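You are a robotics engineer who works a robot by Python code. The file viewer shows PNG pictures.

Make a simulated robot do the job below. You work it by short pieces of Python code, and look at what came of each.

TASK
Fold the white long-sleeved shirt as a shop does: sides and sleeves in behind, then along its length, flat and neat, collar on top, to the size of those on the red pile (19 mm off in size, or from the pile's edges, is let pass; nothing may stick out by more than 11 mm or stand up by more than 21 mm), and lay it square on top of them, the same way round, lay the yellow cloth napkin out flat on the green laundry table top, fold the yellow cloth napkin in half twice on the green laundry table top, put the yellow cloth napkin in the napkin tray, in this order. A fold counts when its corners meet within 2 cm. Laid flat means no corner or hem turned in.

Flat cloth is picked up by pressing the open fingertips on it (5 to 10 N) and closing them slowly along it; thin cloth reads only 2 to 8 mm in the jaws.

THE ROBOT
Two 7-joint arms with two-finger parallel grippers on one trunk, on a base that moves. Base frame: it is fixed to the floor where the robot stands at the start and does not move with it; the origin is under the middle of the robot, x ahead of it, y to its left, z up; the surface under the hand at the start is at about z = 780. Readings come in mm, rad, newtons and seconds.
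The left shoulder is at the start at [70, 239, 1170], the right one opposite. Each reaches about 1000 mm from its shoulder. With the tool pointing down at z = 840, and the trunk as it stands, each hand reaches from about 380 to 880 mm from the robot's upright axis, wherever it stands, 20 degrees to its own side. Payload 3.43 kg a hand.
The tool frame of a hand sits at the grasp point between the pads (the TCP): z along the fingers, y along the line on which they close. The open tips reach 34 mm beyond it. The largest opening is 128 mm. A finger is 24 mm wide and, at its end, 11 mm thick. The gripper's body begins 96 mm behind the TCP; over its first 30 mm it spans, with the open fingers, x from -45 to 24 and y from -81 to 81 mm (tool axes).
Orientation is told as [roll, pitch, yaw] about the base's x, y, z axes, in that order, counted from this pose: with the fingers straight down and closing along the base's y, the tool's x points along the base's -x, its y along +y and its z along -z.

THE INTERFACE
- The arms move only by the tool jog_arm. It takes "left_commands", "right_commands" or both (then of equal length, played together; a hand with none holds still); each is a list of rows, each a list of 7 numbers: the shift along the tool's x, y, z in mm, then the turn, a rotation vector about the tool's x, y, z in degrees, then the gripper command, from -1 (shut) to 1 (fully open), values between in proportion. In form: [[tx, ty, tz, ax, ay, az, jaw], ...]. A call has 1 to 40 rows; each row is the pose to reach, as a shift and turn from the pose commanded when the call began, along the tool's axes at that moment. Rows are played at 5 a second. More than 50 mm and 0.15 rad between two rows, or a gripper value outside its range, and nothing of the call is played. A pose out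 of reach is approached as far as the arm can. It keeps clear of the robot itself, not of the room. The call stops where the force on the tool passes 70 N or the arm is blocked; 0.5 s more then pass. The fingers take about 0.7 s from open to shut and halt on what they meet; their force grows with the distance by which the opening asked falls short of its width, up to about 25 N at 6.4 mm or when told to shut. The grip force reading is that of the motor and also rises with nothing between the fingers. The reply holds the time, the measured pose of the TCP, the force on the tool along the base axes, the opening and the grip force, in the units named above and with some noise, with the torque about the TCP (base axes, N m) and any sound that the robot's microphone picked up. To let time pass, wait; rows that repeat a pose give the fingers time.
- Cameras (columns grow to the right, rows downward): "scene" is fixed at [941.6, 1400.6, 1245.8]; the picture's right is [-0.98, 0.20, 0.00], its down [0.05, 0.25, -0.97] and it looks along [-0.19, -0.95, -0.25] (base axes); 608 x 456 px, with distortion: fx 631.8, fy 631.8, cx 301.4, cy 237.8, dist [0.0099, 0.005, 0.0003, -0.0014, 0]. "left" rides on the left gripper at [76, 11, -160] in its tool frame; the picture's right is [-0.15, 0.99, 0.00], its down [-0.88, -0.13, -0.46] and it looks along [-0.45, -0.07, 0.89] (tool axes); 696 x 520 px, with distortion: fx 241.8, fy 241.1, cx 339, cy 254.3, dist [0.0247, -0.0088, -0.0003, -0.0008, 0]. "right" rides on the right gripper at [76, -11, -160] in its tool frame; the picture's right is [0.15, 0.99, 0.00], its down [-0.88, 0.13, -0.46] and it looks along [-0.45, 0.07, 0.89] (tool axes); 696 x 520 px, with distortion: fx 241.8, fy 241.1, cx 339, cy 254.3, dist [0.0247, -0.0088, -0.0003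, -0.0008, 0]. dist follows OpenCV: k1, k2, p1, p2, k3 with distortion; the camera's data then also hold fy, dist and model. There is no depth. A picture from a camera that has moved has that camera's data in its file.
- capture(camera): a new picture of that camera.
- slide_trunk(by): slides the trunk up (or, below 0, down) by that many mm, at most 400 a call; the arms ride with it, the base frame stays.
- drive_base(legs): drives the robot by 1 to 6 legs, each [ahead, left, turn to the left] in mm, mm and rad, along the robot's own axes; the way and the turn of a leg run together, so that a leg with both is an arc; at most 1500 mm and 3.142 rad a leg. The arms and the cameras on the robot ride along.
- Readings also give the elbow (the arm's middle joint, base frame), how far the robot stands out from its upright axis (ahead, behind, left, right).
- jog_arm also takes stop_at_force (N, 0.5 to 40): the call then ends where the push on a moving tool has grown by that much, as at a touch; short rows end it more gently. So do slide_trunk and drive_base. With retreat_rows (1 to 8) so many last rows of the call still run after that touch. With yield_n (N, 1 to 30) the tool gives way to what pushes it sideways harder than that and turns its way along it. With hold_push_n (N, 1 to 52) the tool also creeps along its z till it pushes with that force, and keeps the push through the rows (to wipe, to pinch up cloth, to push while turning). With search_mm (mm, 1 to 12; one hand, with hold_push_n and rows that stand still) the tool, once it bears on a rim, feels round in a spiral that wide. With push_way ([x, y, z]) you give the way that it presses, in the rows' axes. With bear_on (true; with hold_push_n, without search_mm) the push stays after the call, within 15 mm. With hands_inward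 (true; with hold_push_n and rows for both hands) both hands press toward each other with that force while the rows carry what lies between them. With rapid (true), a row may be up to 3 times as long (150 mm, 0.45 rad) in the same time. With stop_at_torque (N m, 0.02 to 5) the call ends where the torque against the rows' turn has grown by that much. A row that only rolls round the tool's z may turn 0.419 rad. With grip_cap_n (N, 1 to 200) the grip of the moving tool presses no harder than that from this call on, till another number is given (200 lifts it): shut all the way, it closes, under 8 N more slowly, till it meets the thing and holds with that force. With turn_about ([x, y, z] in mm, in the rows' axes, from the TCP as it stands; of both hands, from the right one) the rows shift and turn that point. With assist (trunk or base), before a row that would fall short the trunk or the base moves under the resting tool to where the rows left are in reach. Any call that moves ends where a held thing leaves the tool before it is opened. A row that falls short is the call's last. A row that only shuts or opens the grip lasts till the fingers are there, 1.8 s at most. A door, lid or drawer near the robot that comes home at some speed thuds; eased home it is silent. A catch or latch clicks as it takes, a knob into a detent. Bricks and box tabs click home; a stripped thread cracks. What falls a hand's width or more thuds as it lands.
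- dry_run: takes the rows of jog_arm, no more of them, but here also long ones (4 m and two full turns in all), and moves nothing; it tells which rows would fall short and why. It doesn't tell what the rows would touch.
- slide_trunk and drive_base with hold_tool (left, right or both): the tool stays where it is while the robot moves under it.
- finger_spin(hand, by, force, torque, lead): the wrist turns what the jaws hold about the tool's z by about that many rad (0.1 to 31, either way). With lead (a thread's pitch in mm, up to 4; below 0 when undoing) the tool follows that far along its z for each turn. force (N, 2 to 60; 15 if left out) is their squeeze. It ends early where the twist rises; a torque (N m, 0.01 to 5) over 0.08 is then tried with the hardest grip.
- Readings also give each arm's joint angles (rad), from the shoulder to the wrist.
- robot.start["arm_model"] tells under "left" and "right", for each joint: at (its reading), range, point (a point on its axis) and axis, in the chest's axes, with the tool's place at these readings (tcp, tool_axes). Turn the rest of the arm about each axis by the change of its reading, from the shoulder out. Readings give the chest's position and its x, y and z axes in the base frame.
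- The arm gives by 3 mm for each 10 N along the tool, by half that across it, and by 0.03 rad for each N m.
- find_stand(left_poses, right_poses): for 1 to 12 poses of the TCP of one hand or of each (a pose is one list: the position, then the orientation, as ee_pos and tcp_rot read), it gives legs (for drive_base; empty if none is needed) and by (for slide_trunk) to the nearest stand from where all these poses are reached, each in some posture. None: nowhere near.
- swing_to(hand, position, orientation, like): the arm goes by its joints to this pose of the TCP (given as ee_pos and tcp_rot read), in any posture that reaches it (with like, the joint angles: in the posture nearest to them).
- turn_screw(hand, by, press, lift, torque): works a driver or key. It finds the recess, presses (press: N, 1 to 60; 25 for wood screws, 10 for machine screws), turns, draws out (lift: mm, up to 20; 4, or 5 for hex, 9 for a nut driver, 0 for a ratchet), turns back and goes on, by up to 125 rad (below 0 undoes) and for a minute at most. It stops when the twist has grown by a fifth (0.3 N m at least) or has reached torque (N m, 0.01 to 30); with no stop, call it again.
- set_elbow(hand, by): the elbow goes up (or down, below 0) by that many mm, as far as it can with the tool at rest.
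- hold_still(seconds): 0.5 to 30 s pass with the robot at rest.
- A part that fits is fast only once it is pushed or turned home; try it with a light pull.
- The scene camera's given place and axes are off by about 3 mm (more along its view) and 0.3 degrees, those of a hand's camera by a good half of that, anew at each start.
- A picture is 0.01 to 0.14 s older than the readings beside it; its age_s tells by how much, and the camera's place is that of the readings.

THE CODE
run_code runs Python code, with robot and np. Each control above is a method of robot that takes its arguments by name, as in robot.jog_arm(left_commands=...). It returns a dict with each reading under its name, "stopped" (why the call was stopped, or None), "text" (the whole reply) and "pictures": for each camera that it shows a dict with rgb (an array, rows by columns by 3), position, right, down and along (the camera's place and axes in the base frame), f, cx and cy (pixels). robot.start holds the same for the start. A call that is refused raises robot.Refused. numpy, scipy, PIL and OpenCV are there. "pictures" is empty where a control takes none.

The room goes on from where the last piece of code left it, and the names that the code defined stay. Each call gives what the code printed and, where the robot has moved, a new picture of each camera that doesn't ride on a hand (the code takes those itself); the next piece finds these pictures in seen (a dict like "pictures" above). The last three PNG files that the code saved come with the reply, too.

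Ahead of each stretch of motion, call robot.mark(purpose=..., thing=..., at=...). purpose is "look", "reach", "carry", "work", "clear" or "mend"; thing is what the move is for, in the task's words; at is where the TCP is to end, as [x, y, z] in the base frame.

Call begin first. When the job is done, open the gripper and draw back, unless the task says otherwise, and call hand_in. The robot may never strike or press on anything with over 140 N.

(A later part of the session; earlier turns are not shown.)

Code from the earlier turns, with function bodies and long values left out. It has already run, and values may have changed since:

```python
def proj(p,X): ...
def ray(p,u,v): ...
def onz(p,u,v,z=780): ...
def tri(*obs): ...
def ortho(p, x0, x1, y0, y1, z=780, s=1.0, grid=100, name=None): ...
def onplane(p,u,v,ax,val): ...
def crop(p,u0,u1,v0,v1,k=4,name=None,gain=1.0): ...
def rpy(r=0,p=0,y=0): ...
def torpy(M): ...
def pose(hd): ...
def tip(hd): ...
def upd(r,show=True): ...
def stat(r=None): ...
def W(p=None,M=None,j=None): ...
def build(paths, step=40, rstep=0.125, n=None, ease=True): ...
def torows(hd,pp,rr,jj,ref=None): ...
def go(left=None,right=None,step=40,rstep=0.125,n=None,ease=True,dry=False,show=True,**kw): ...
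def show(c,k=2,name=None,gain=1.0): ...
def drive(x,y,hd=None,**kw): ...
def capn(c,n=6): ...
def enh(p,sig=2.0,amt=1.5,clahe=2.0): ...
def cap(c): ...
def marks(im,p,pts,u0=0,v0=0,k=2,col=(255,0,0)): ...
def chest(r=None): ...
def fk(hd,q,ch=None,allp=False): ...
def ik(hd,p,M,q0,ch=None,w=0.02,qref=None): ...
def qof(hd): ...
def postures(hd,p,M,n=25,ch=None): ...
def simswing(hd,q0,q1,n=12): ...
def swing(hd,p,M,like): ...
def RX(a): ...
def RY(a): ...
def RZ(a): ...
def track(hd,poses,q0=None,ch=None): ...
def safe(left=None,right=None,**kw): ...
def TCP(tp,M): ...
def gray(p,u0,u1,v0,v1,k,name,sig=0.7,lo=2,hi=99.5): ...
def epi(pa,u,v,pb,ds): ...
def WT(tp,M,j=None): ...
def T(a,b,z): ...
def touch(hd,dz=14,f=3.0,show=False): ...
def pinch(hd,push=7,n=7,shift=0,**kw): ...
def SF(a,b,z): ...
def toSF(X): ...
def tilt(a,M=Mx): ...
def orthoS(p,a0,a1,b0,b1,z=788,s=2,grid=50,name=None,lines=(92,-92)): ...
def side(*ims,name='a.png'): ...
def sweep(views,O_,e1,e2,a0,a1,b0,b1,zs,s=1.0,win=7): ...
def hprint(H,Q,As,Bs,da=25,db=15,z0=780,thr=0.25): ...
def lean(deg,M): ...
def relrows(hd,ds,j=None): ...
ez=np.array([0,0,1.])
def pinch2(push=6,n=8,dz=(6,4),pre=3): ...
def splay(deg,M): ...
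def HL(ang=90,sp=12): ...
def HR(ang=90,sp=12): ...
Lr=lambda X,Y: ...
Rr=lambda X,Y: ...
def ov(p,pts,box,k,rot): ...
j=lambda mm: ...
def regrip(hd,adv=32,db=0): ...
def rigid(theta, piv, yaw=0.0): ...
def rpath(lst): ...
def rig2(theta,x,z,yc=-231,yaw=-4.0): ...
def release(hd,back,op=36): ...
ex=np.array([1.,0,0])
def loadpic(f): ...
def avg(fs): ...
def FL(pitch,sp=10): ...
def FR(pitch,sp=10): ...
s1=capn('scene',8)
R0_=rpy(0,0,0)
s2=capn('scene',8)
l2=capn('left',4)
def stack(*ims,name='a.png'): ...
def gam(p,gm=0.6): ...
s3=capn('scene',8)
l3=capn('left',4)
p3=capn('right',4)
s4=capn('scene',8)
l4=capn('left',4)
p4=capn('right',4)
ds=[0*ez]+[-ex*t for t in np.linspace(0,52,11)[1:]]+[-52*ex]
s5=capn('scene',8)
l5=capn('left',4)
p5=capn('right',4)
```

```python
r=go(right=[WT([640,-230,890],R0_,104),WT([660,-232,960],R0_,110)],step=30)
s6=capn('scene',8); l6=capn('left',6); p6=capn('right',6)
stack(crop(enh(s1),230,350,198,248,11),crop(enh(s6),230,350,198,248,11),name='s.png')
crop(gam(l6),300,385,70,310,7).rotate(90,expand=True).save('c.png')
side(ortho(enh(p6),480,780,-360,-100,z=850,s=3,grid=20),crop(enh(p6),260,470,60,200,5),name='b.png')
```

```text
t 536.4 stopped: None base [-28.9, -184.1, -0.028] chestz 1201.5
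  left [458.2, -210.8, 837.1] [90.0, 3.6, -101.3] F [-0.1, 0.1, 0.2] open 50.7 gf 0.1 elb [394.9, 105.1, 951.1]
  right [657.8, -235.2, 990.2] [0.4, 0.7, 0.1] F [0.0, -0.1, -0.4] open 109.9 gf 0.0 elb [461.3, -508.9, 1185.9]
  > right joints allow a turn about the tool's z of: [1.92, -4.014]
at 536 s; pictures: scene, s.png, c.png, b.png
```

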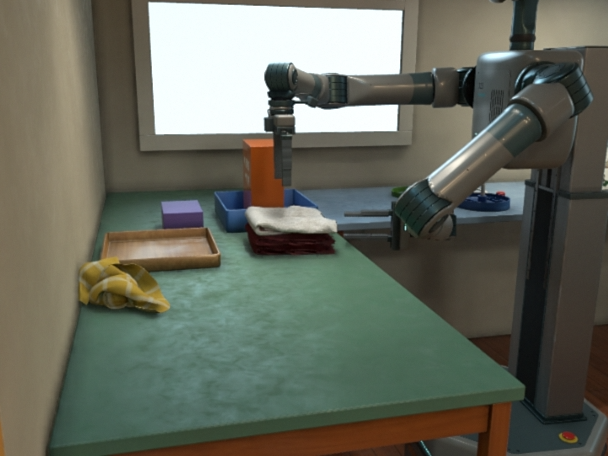

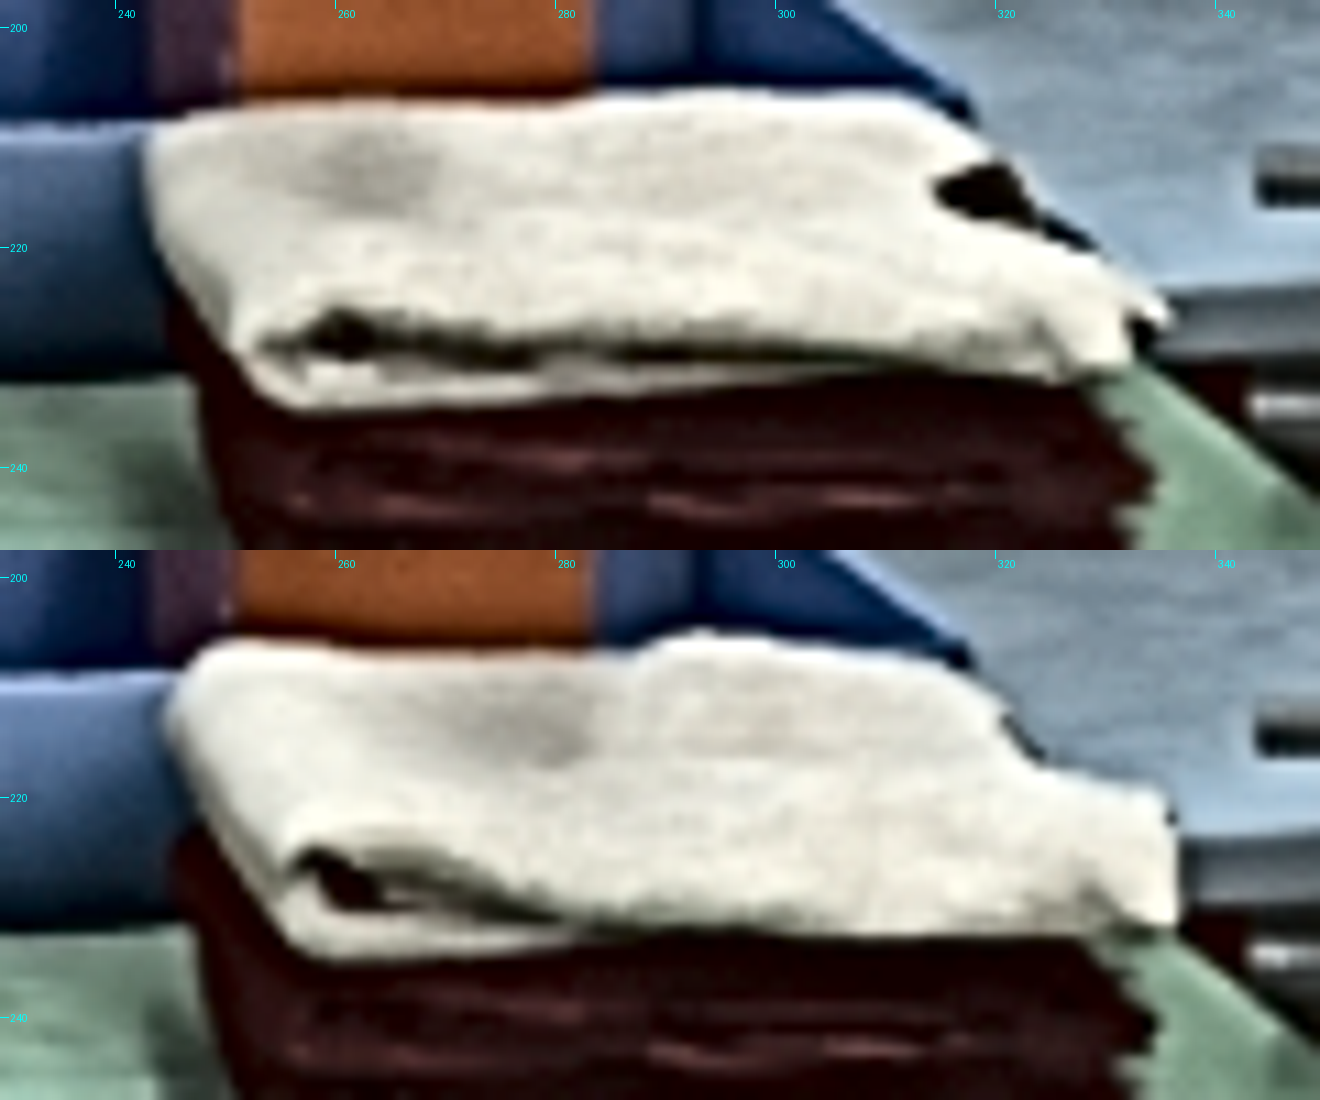

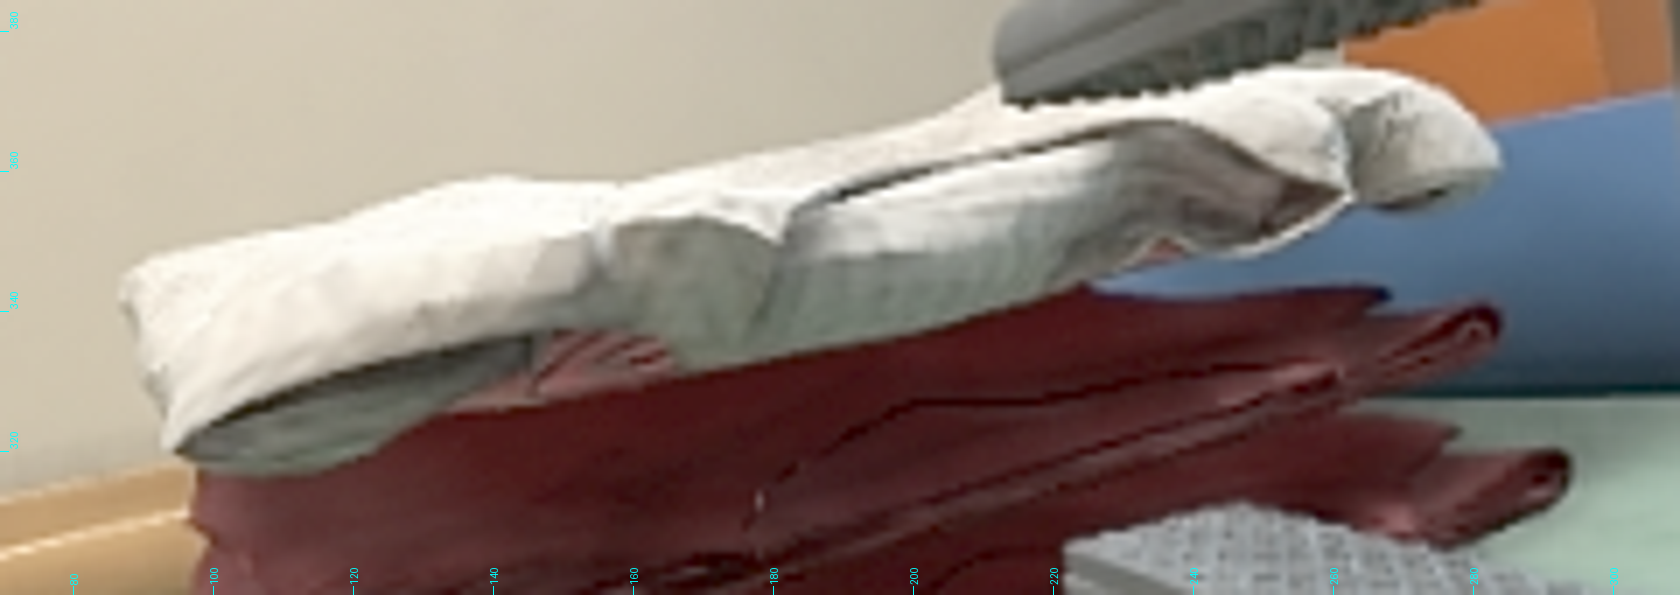

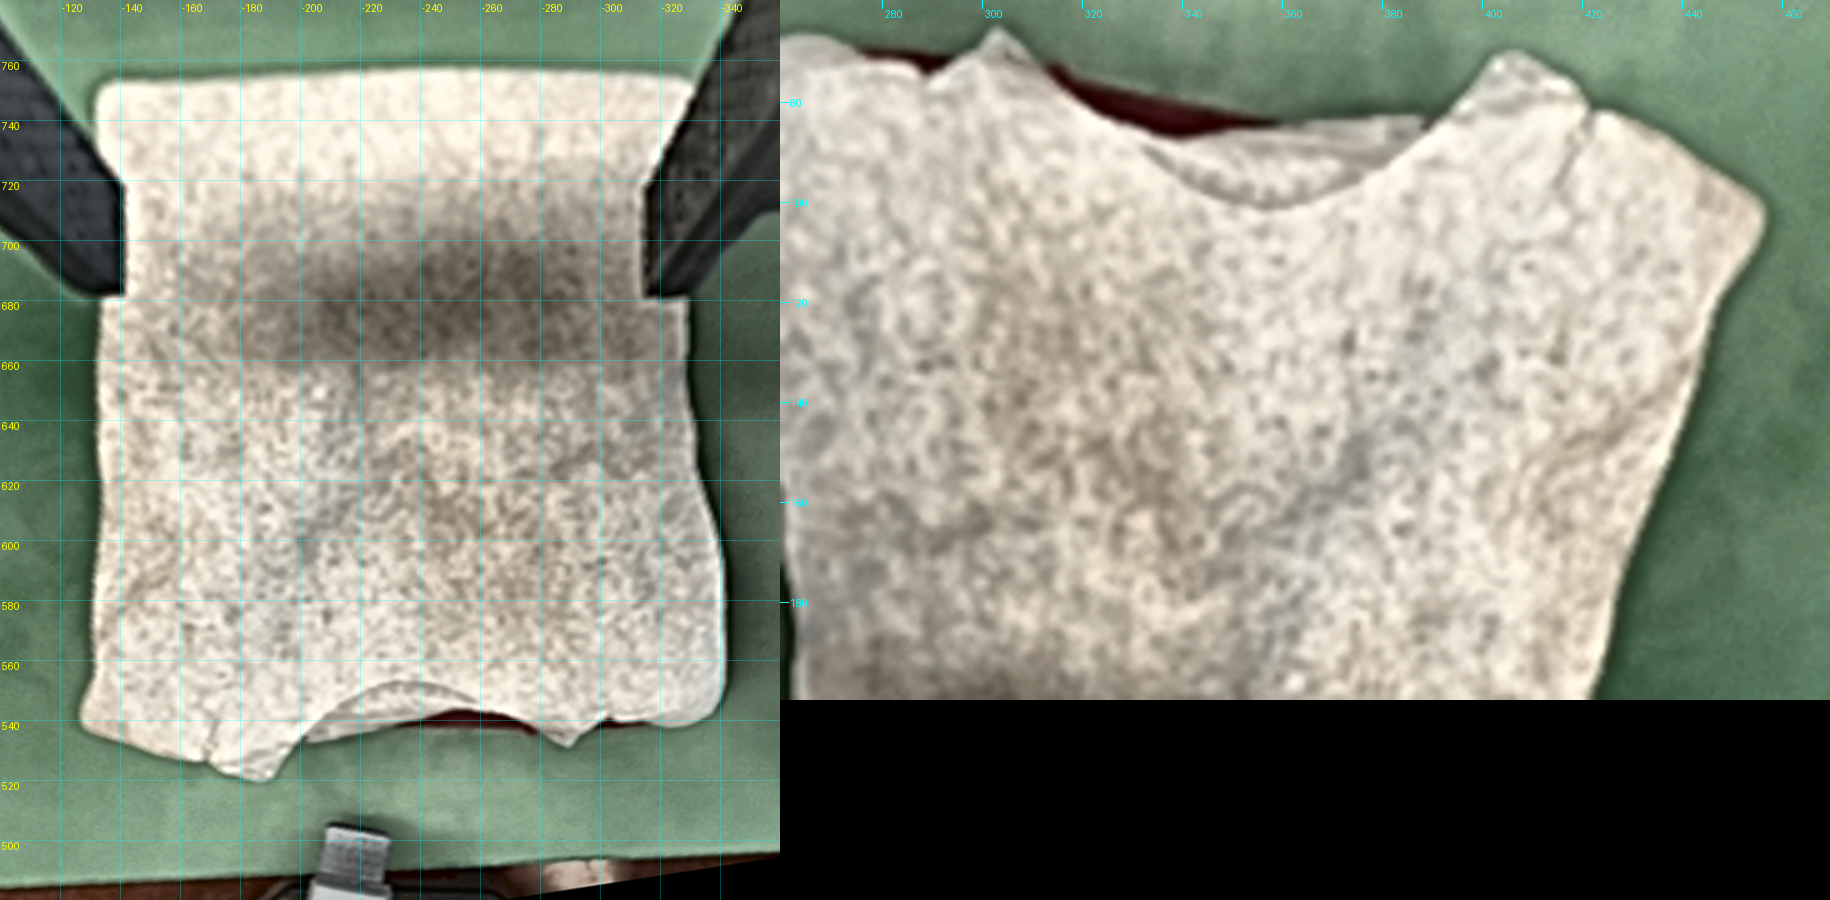

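```python
robot.mark(purpose='mend',thing='folded white shirt (shoulders over the edge)',at=[547,-232,884])
r=safe(right=[WT([590,-232,900],R0_,100),WT([586,-232,860],R0_,100)],step=25,show=False)
ds=[-4*ez,-8*ez,-8*ez,-8*ez]+[-8*ez-ex*t for t in np.linspace(0,38,9)[1:]]+[-8*ez-38*ex]
r=upd(robot.jog_arm(right_commands=relrows('right',ds),hold_push_n=6))
print(tip('right'))
s7=capn('scene',8); l7=capn('left',4); p7=capn('right',4)
stack(crop(enh(s6),230,355,198,248,11),crop(enh(s7),230,355,198,248,11),name='s.png')
crop(gam(l7),290,385,70,310,7).rotate(90,expand=True).save('c.png')
ortho(enh(p7),470,700,-360,-100,z=845,s=3,grid=20,name='b.png')
```

```text
dry 7 every row is in reach
t 541.2 stopped: None base [-28.9, -184.1, -0.028] chestz 1205.5
  left [458.1, -210.8, 837.1] [90.0, 3.6, -101.3] F [-0.4, 0.3, 0.8] open 50.7 gf 0.2 elb [396.6, 103.3, 950.8]
  right [550.0, -230.6, 879.9] [0.0, -0.5, -0.3] F [1.9, 0.5, 3.0] open 99.8 gf 0.1 elb [434.1, -552.7, 1111.6]
  > right joints allow a turn about the tool's z of: [1.745, -4.363]
[ 550.3 -230.6  845.9]
at 541 s; pictures: scene, s.png, c.png, b.png
```

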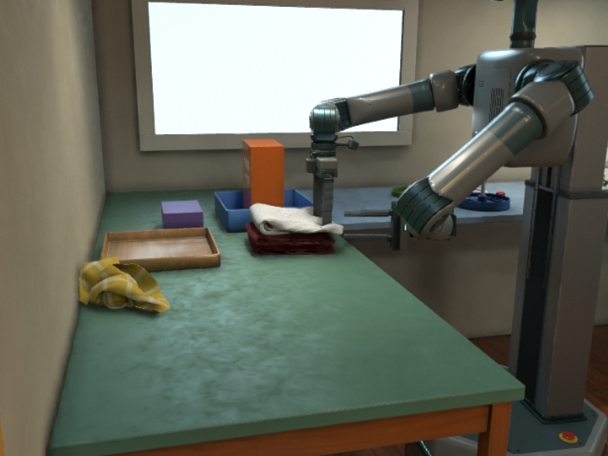

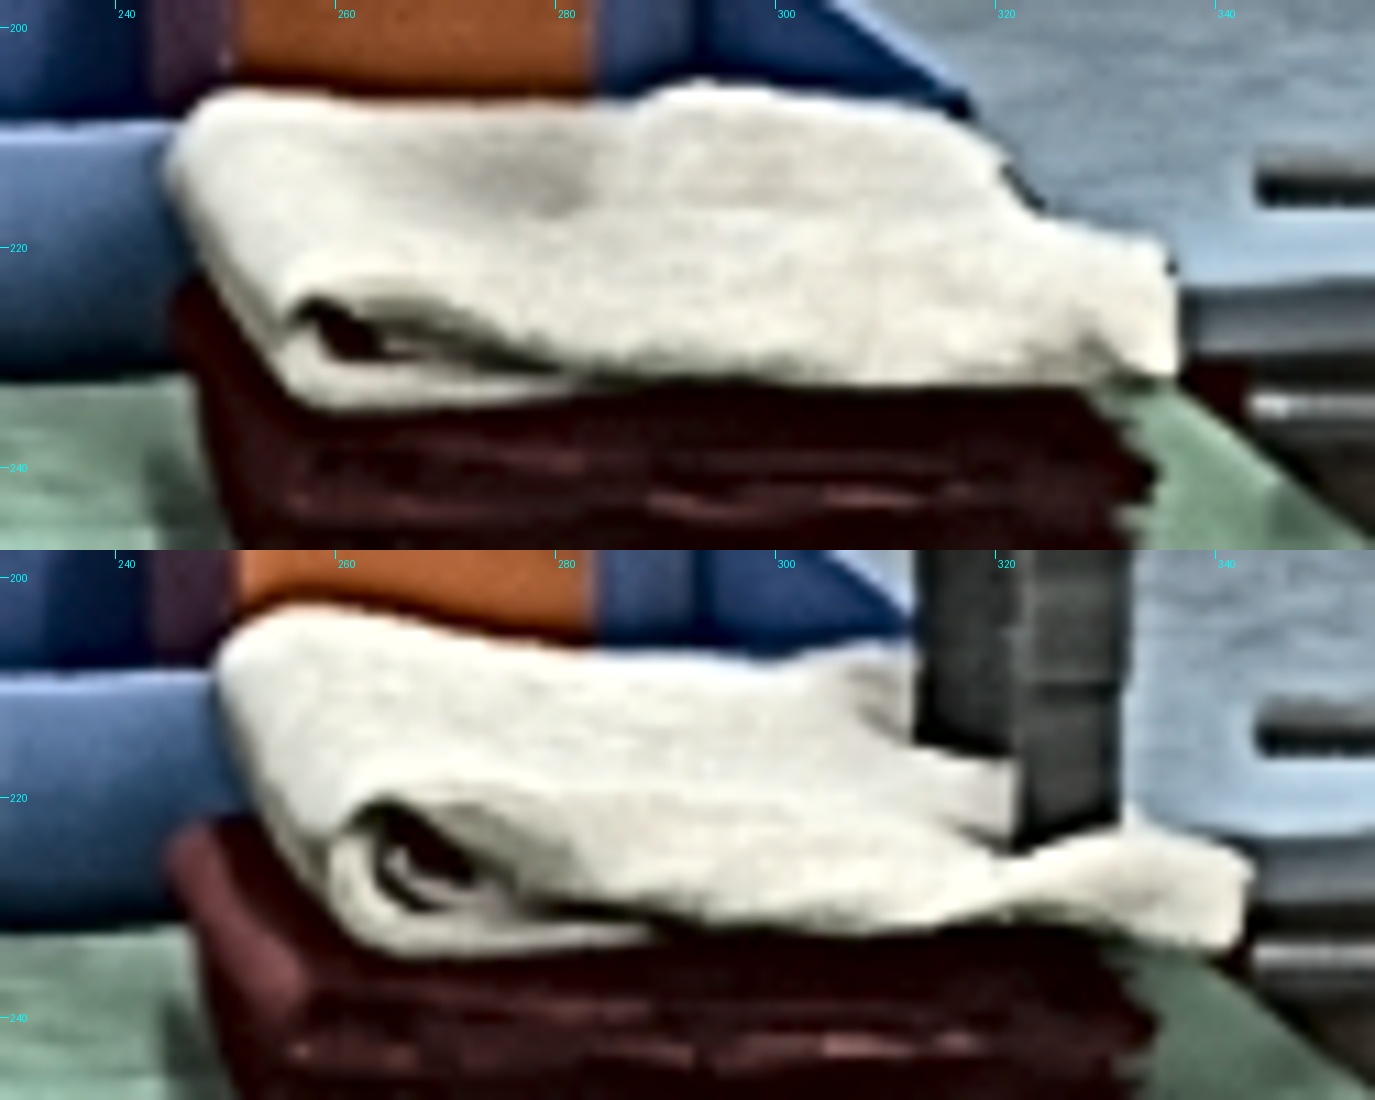

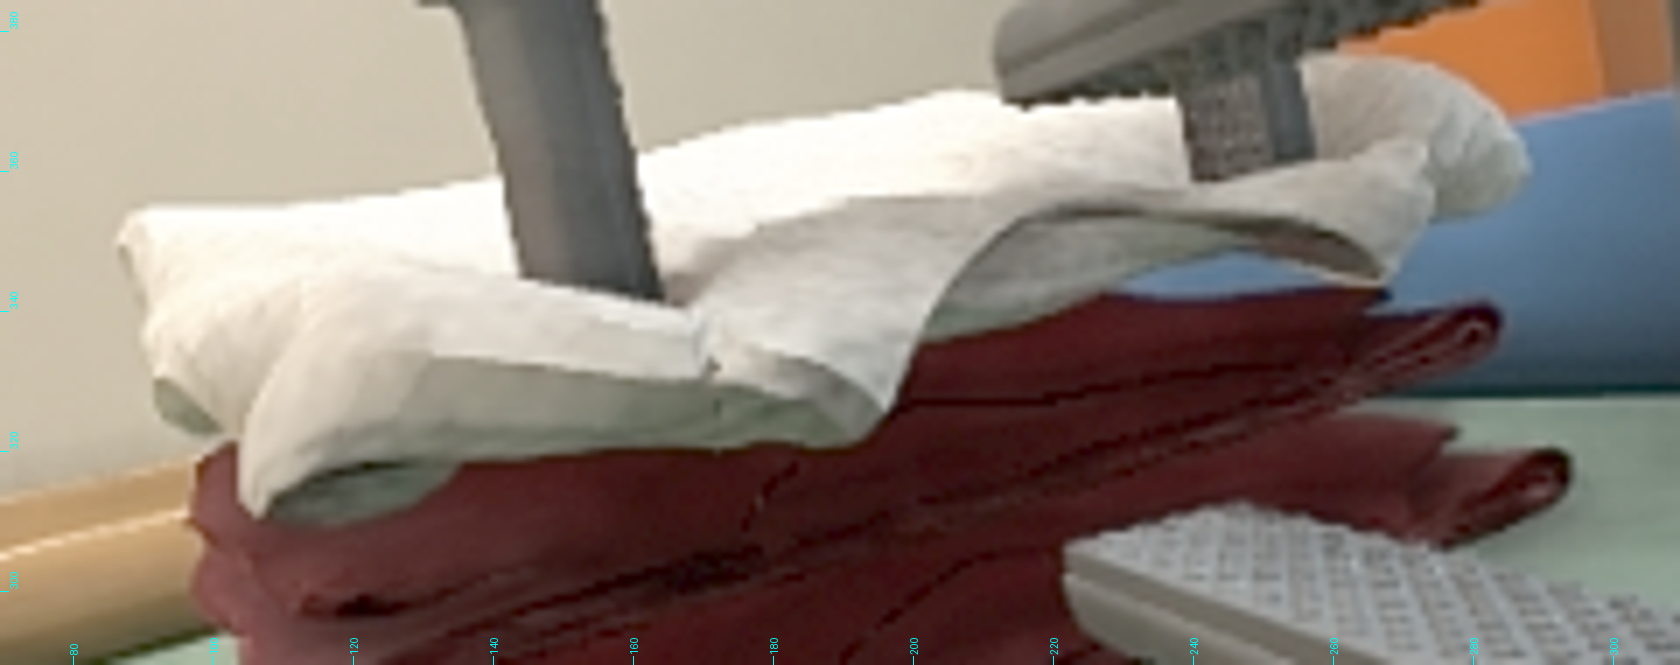

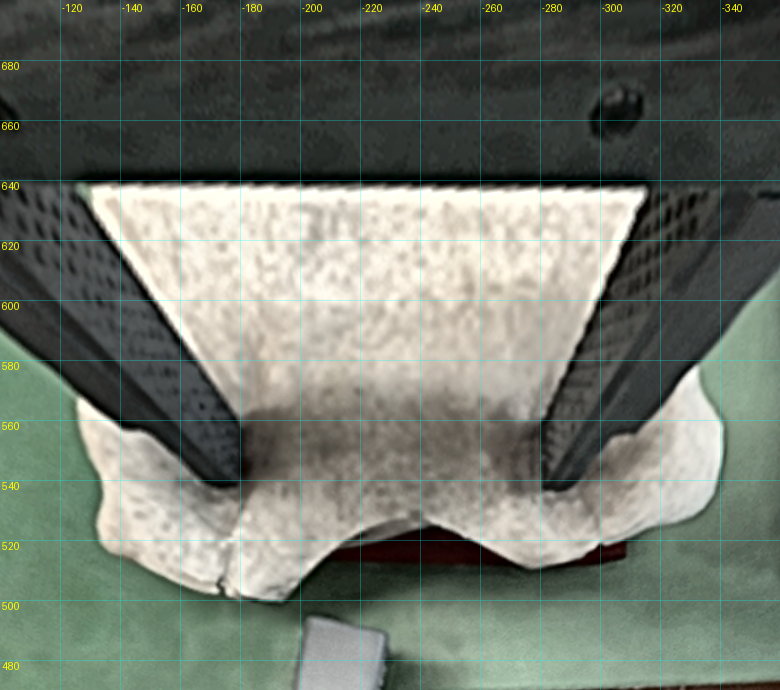

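```python
robot.mark(purpose='mend',thing='folded white shirt (roll the top half back)',at=[715,-232,886])
r=safe(right=[WT([555,-231,890],R0_,108),WT([622,-231,890],R0_,116),WT([628,-231,864],R0_,116)],step=25,show=False)
ds=[-4*ez,-8*ez,-8*ez,-8*ez]+[-8*ez+ex*t for t in np.linspace(0,64,13)[1:]]+[-8*ez+64*ex]
r=upd(robot.jog_arm(right_commands=relrows('right',ds),hold_push_n=5))
print(tip('right'))
s8=capn('scene',8); l8=capn('left',4); p8=capn('right',4)
stack(crop(enh(s1),225,350,198,248,11),crop(enh(s8),225,350,198,248,11),name='s.png')
crop(gam(l8),290,385,70,310,7).rotate(90,expand=True).save('c.png')
ortho(enh(p8),500,790,-360,-100,z=845,s=3,grid=20,name='b.png')
```

```text
dry 7 every row is in reach
t 547.8 stopped: None base [-28.9, -184.1, -0.028] chestz 1205.9
  left [457.9, -210.6, 837.2] [90.0, 3.6, -101.3] F [-0.1, -0.4, -0.4] open 50.7 gf 0.0 elb [396.6, 103.3, 950.8]
  right [687.6, -232.0, 883.7] [-0.3, 0.7, 0.0] F [-3.8, 0.2, 5.7] open 115.5 gf 0.2 elb [456.9, -478.8, 1124.9]
  > right joints allow a turn about the tool's z of: [2.094, -3.84]
[ 687.2 -232.2  849.7]
at 548 s; pictures: scene, s.png, c.png, b.png
```

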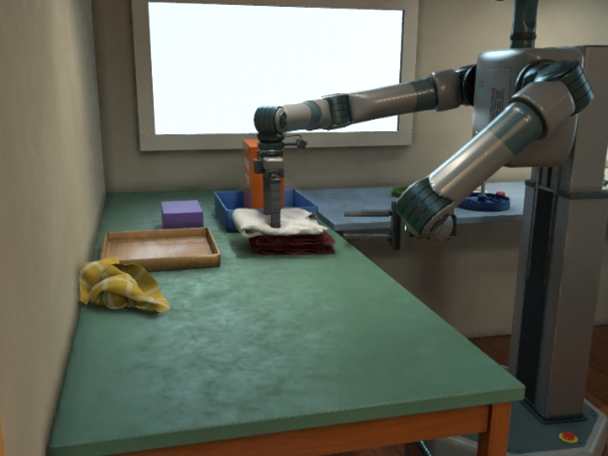

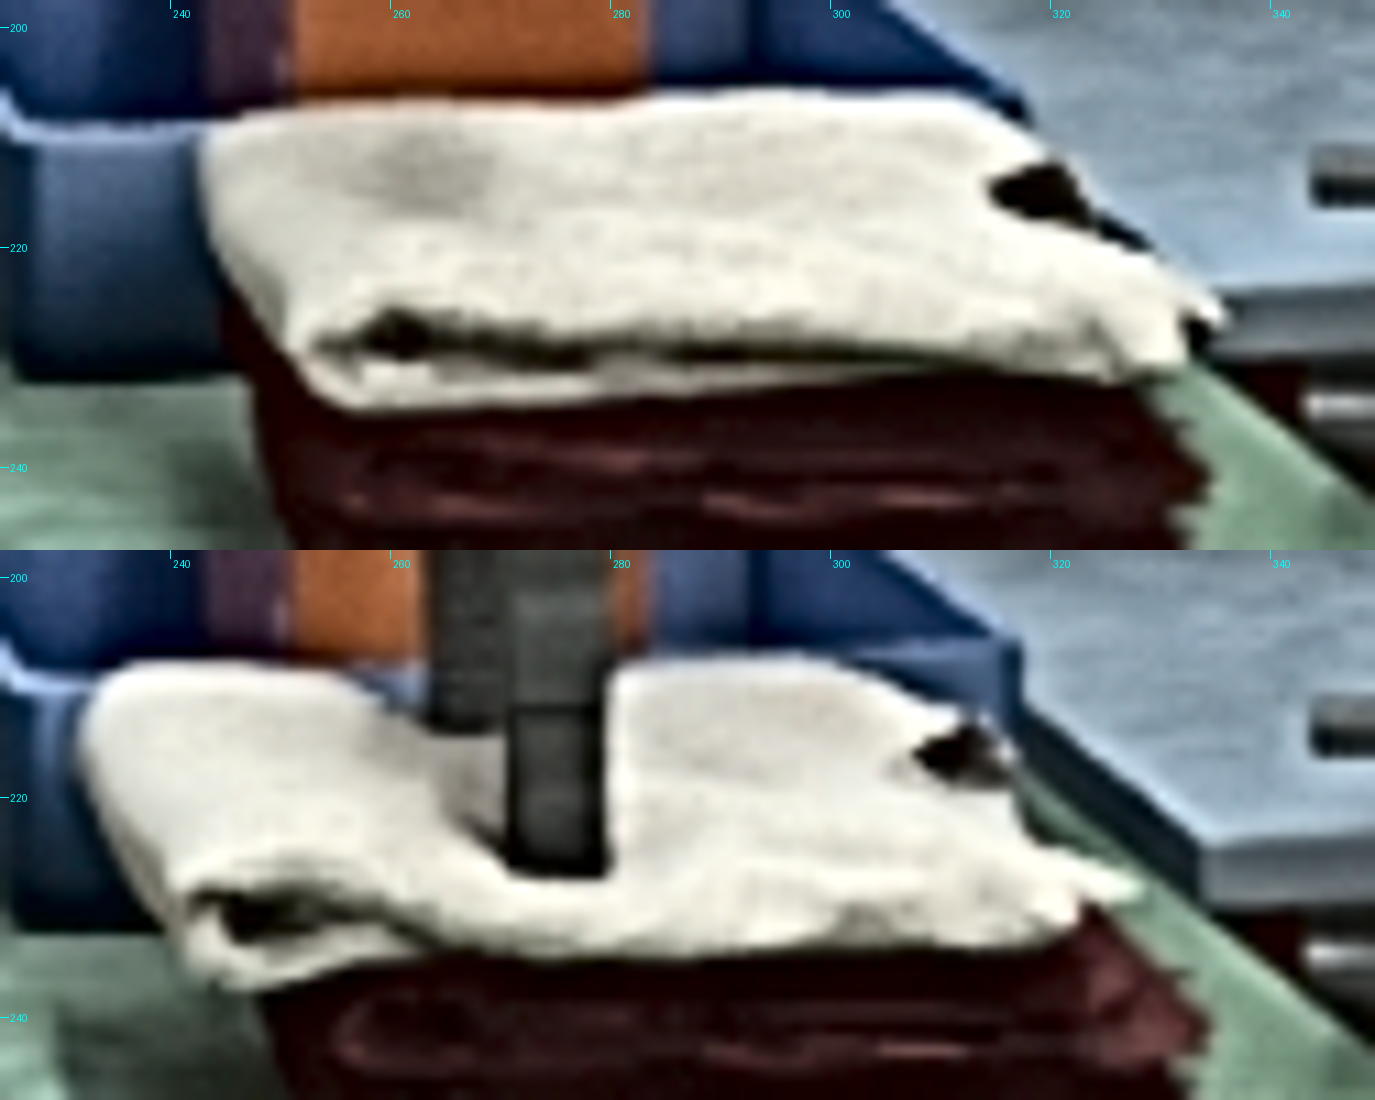

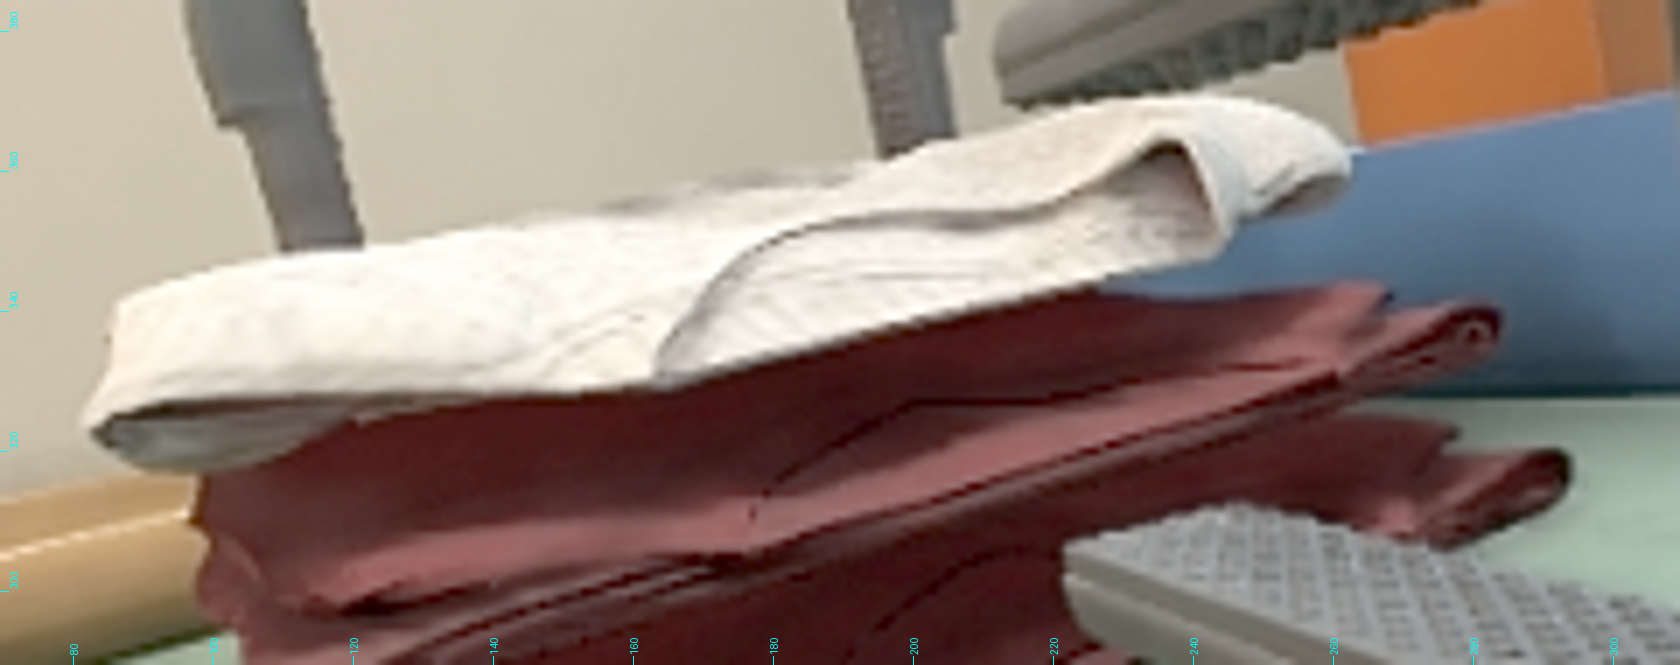

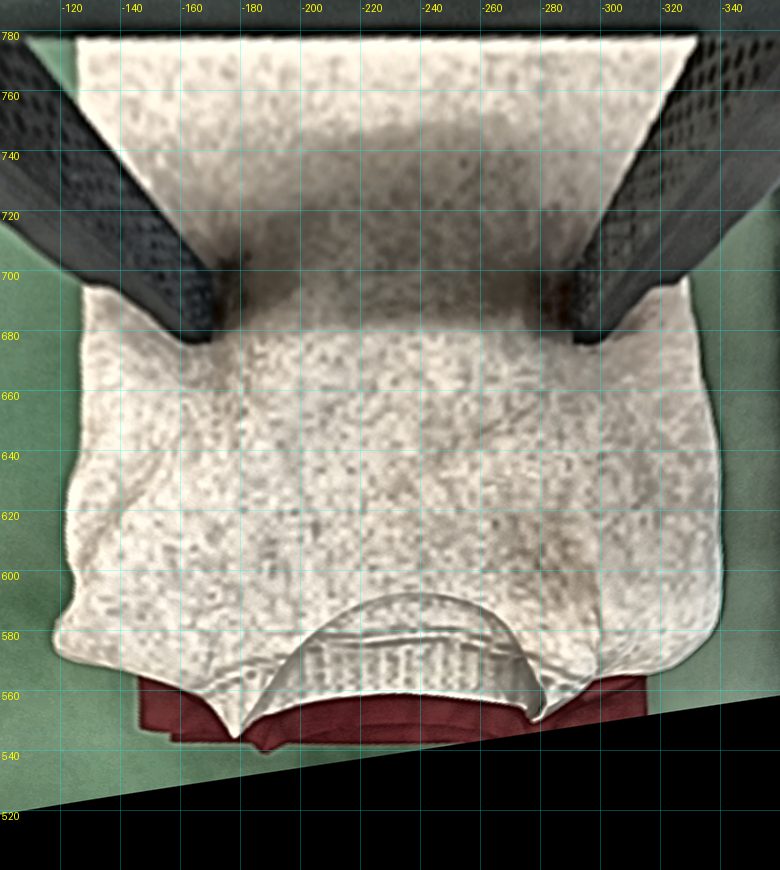

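```python
import inspect
stat()
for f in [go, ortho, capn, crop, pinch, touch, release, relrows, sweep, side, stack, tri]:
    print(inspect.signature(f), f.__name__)
pl=capn('left',3); pr=capn('right',3); ps=capn('scene',3)
from PIL import Image
Image.fromarray(pl['rgb']).resize((1392,1040),Image.LANCZOS).save('l.png')
Image.fromarray(pr['rgb']).resize((1392,1040),Image.LANCZOS).save('r.png')
Image.fromarray(ps['rgb']).resize((1216,912),Image.LANCZOS).save('s.png')
```

```text
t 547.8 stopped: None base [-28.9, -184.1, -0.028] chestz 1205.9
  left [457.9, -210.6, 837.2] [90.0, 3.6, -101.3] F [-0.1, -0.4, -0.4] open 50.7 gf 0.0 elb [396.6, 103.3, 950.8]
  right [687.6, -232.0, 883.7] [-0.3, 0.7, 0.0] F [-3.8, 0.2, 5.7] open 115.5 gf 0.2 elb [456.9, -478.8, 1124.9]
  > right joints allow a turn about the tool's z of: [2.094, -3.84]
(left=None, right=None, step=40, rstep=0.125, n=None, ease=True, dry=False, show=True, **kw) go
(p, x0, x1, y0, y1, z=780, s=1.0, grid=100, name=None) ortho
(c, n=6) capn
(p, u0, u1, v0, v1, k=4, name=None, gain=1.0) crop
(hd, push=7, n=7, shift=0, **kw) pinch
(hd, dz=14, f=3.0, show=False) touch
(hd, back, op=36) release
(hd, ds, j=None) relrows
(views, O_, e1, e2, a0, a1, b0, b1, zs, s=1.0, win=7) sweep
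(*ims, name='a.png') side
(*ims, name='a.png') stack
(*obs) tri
at 548 s; pictures: l.png, r.png, s.png
```

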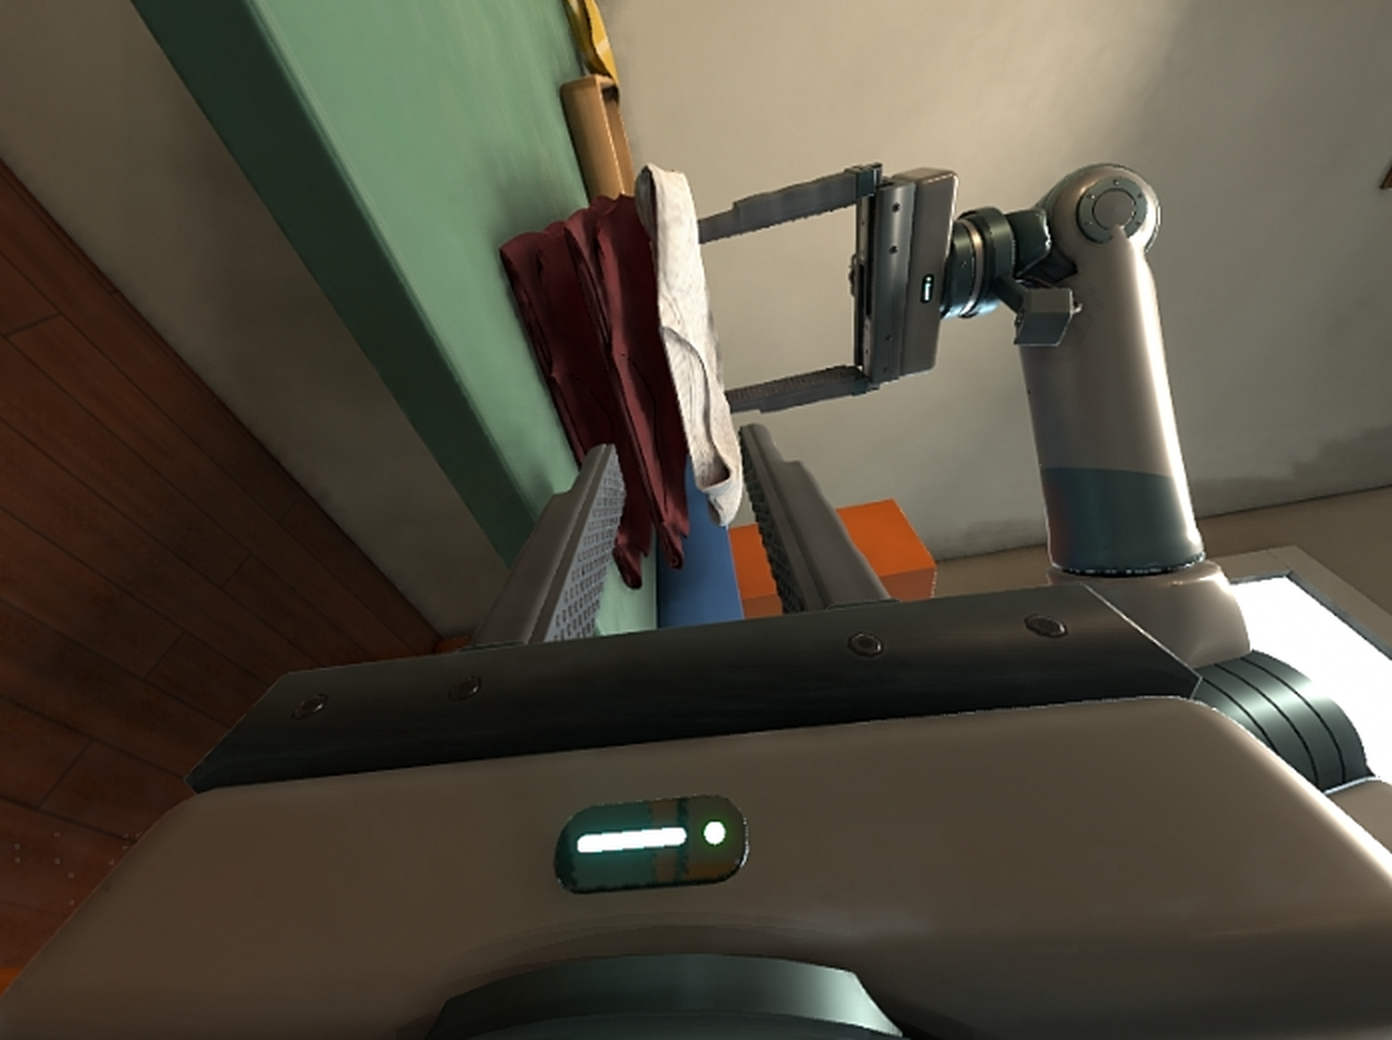

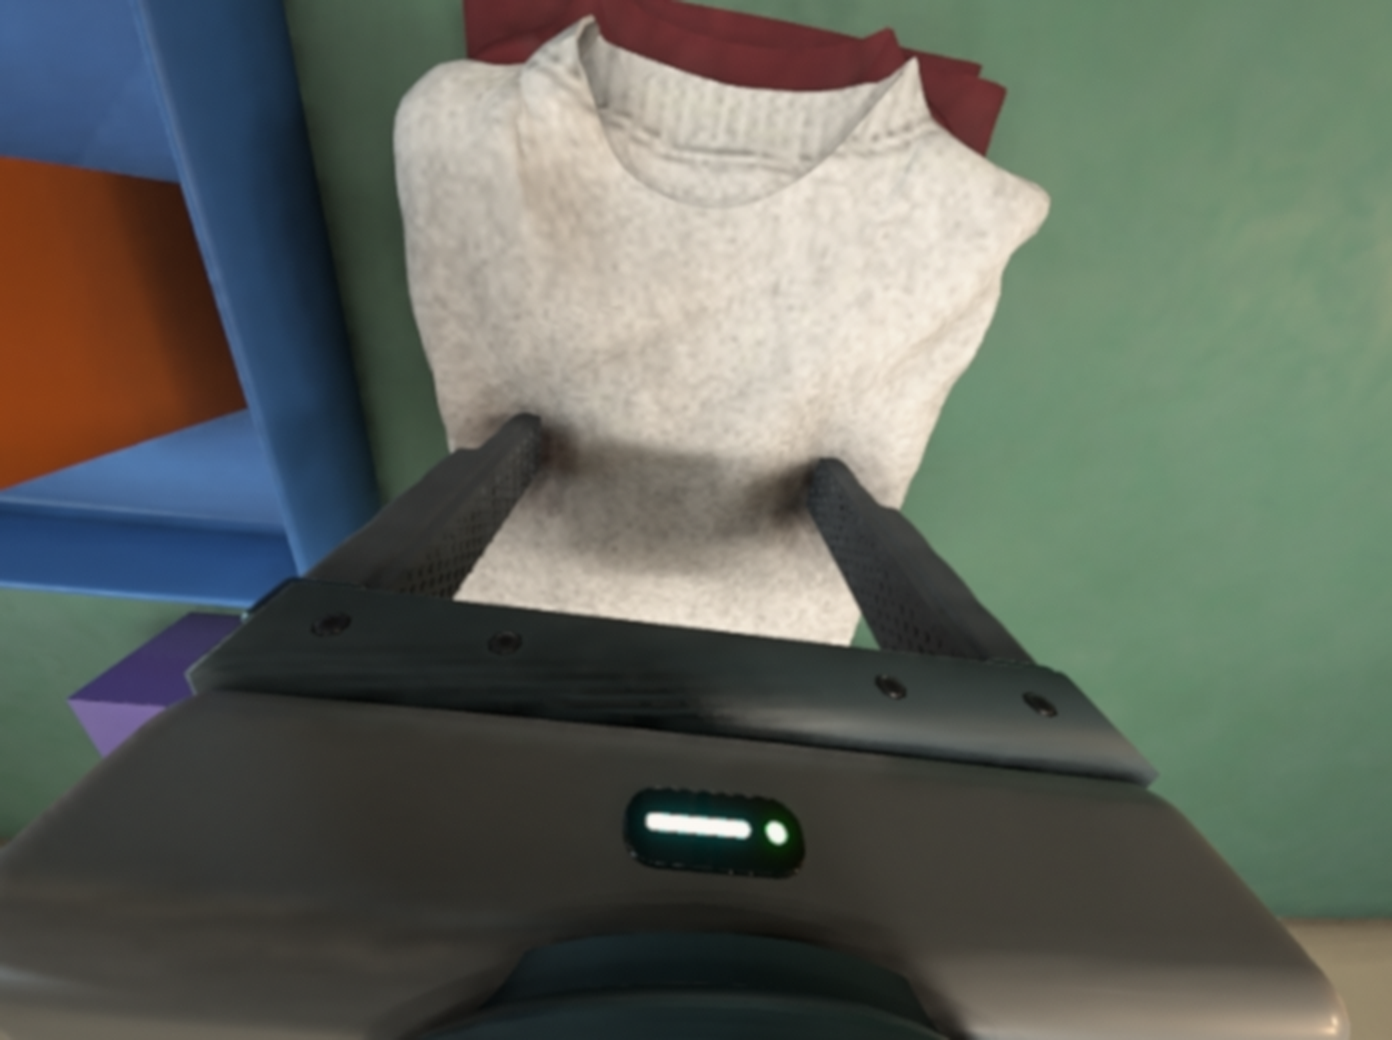

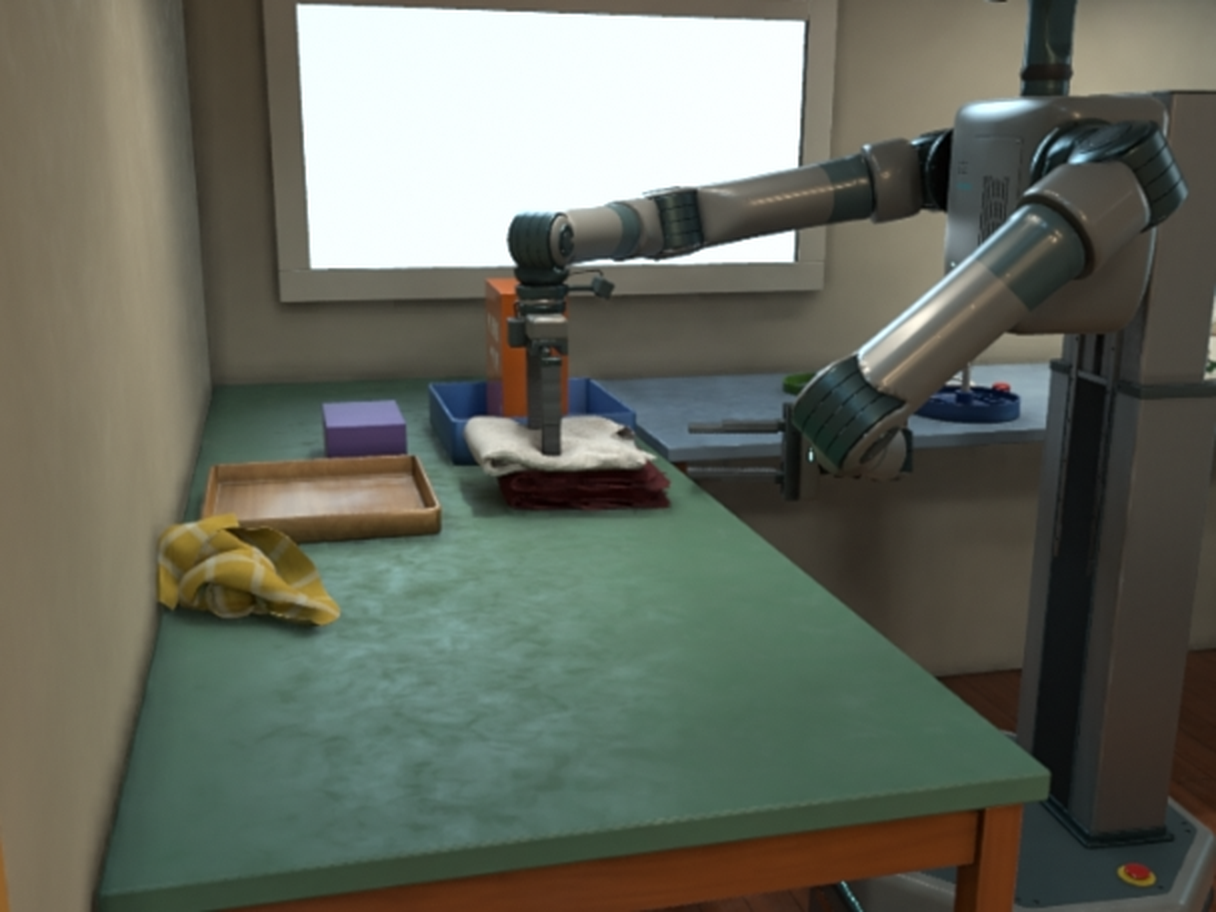

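```python
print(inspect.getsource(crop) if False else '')
def cropx(p,u0,u1,v0,v1,k=6,rot=0,g=1.0,name='a.png'):
    im=p['rgb'][v0:v1,u0:u1].astype(float)/255
    im=np.clip(im,0,1)**g
    I=Image.fromarray((im*255).astype(np.uint8)).resize(((u1-u0)*k,(v1-v0)*k),Image.BICUBIC)
    if rot: I=I.rotate(rot,expand=True)
    I.save(name); return I
pl=capn('left',10); ps=capn('scene',10)
cropx(pl,240,400,70,300,k=7,rot=90,g=0.7,name='a.png')
cropx(ps,220,350,195,265,k=11,g=0.7,name='b.png')
print(pl['position'],pl['along'],pl['right'],pl['down'])
```

```text
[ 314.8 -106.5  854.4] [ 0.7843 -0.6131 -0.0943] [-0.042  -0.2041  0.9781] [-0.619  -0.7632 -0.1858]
at 548 s; pictures: a.png, b.png
```

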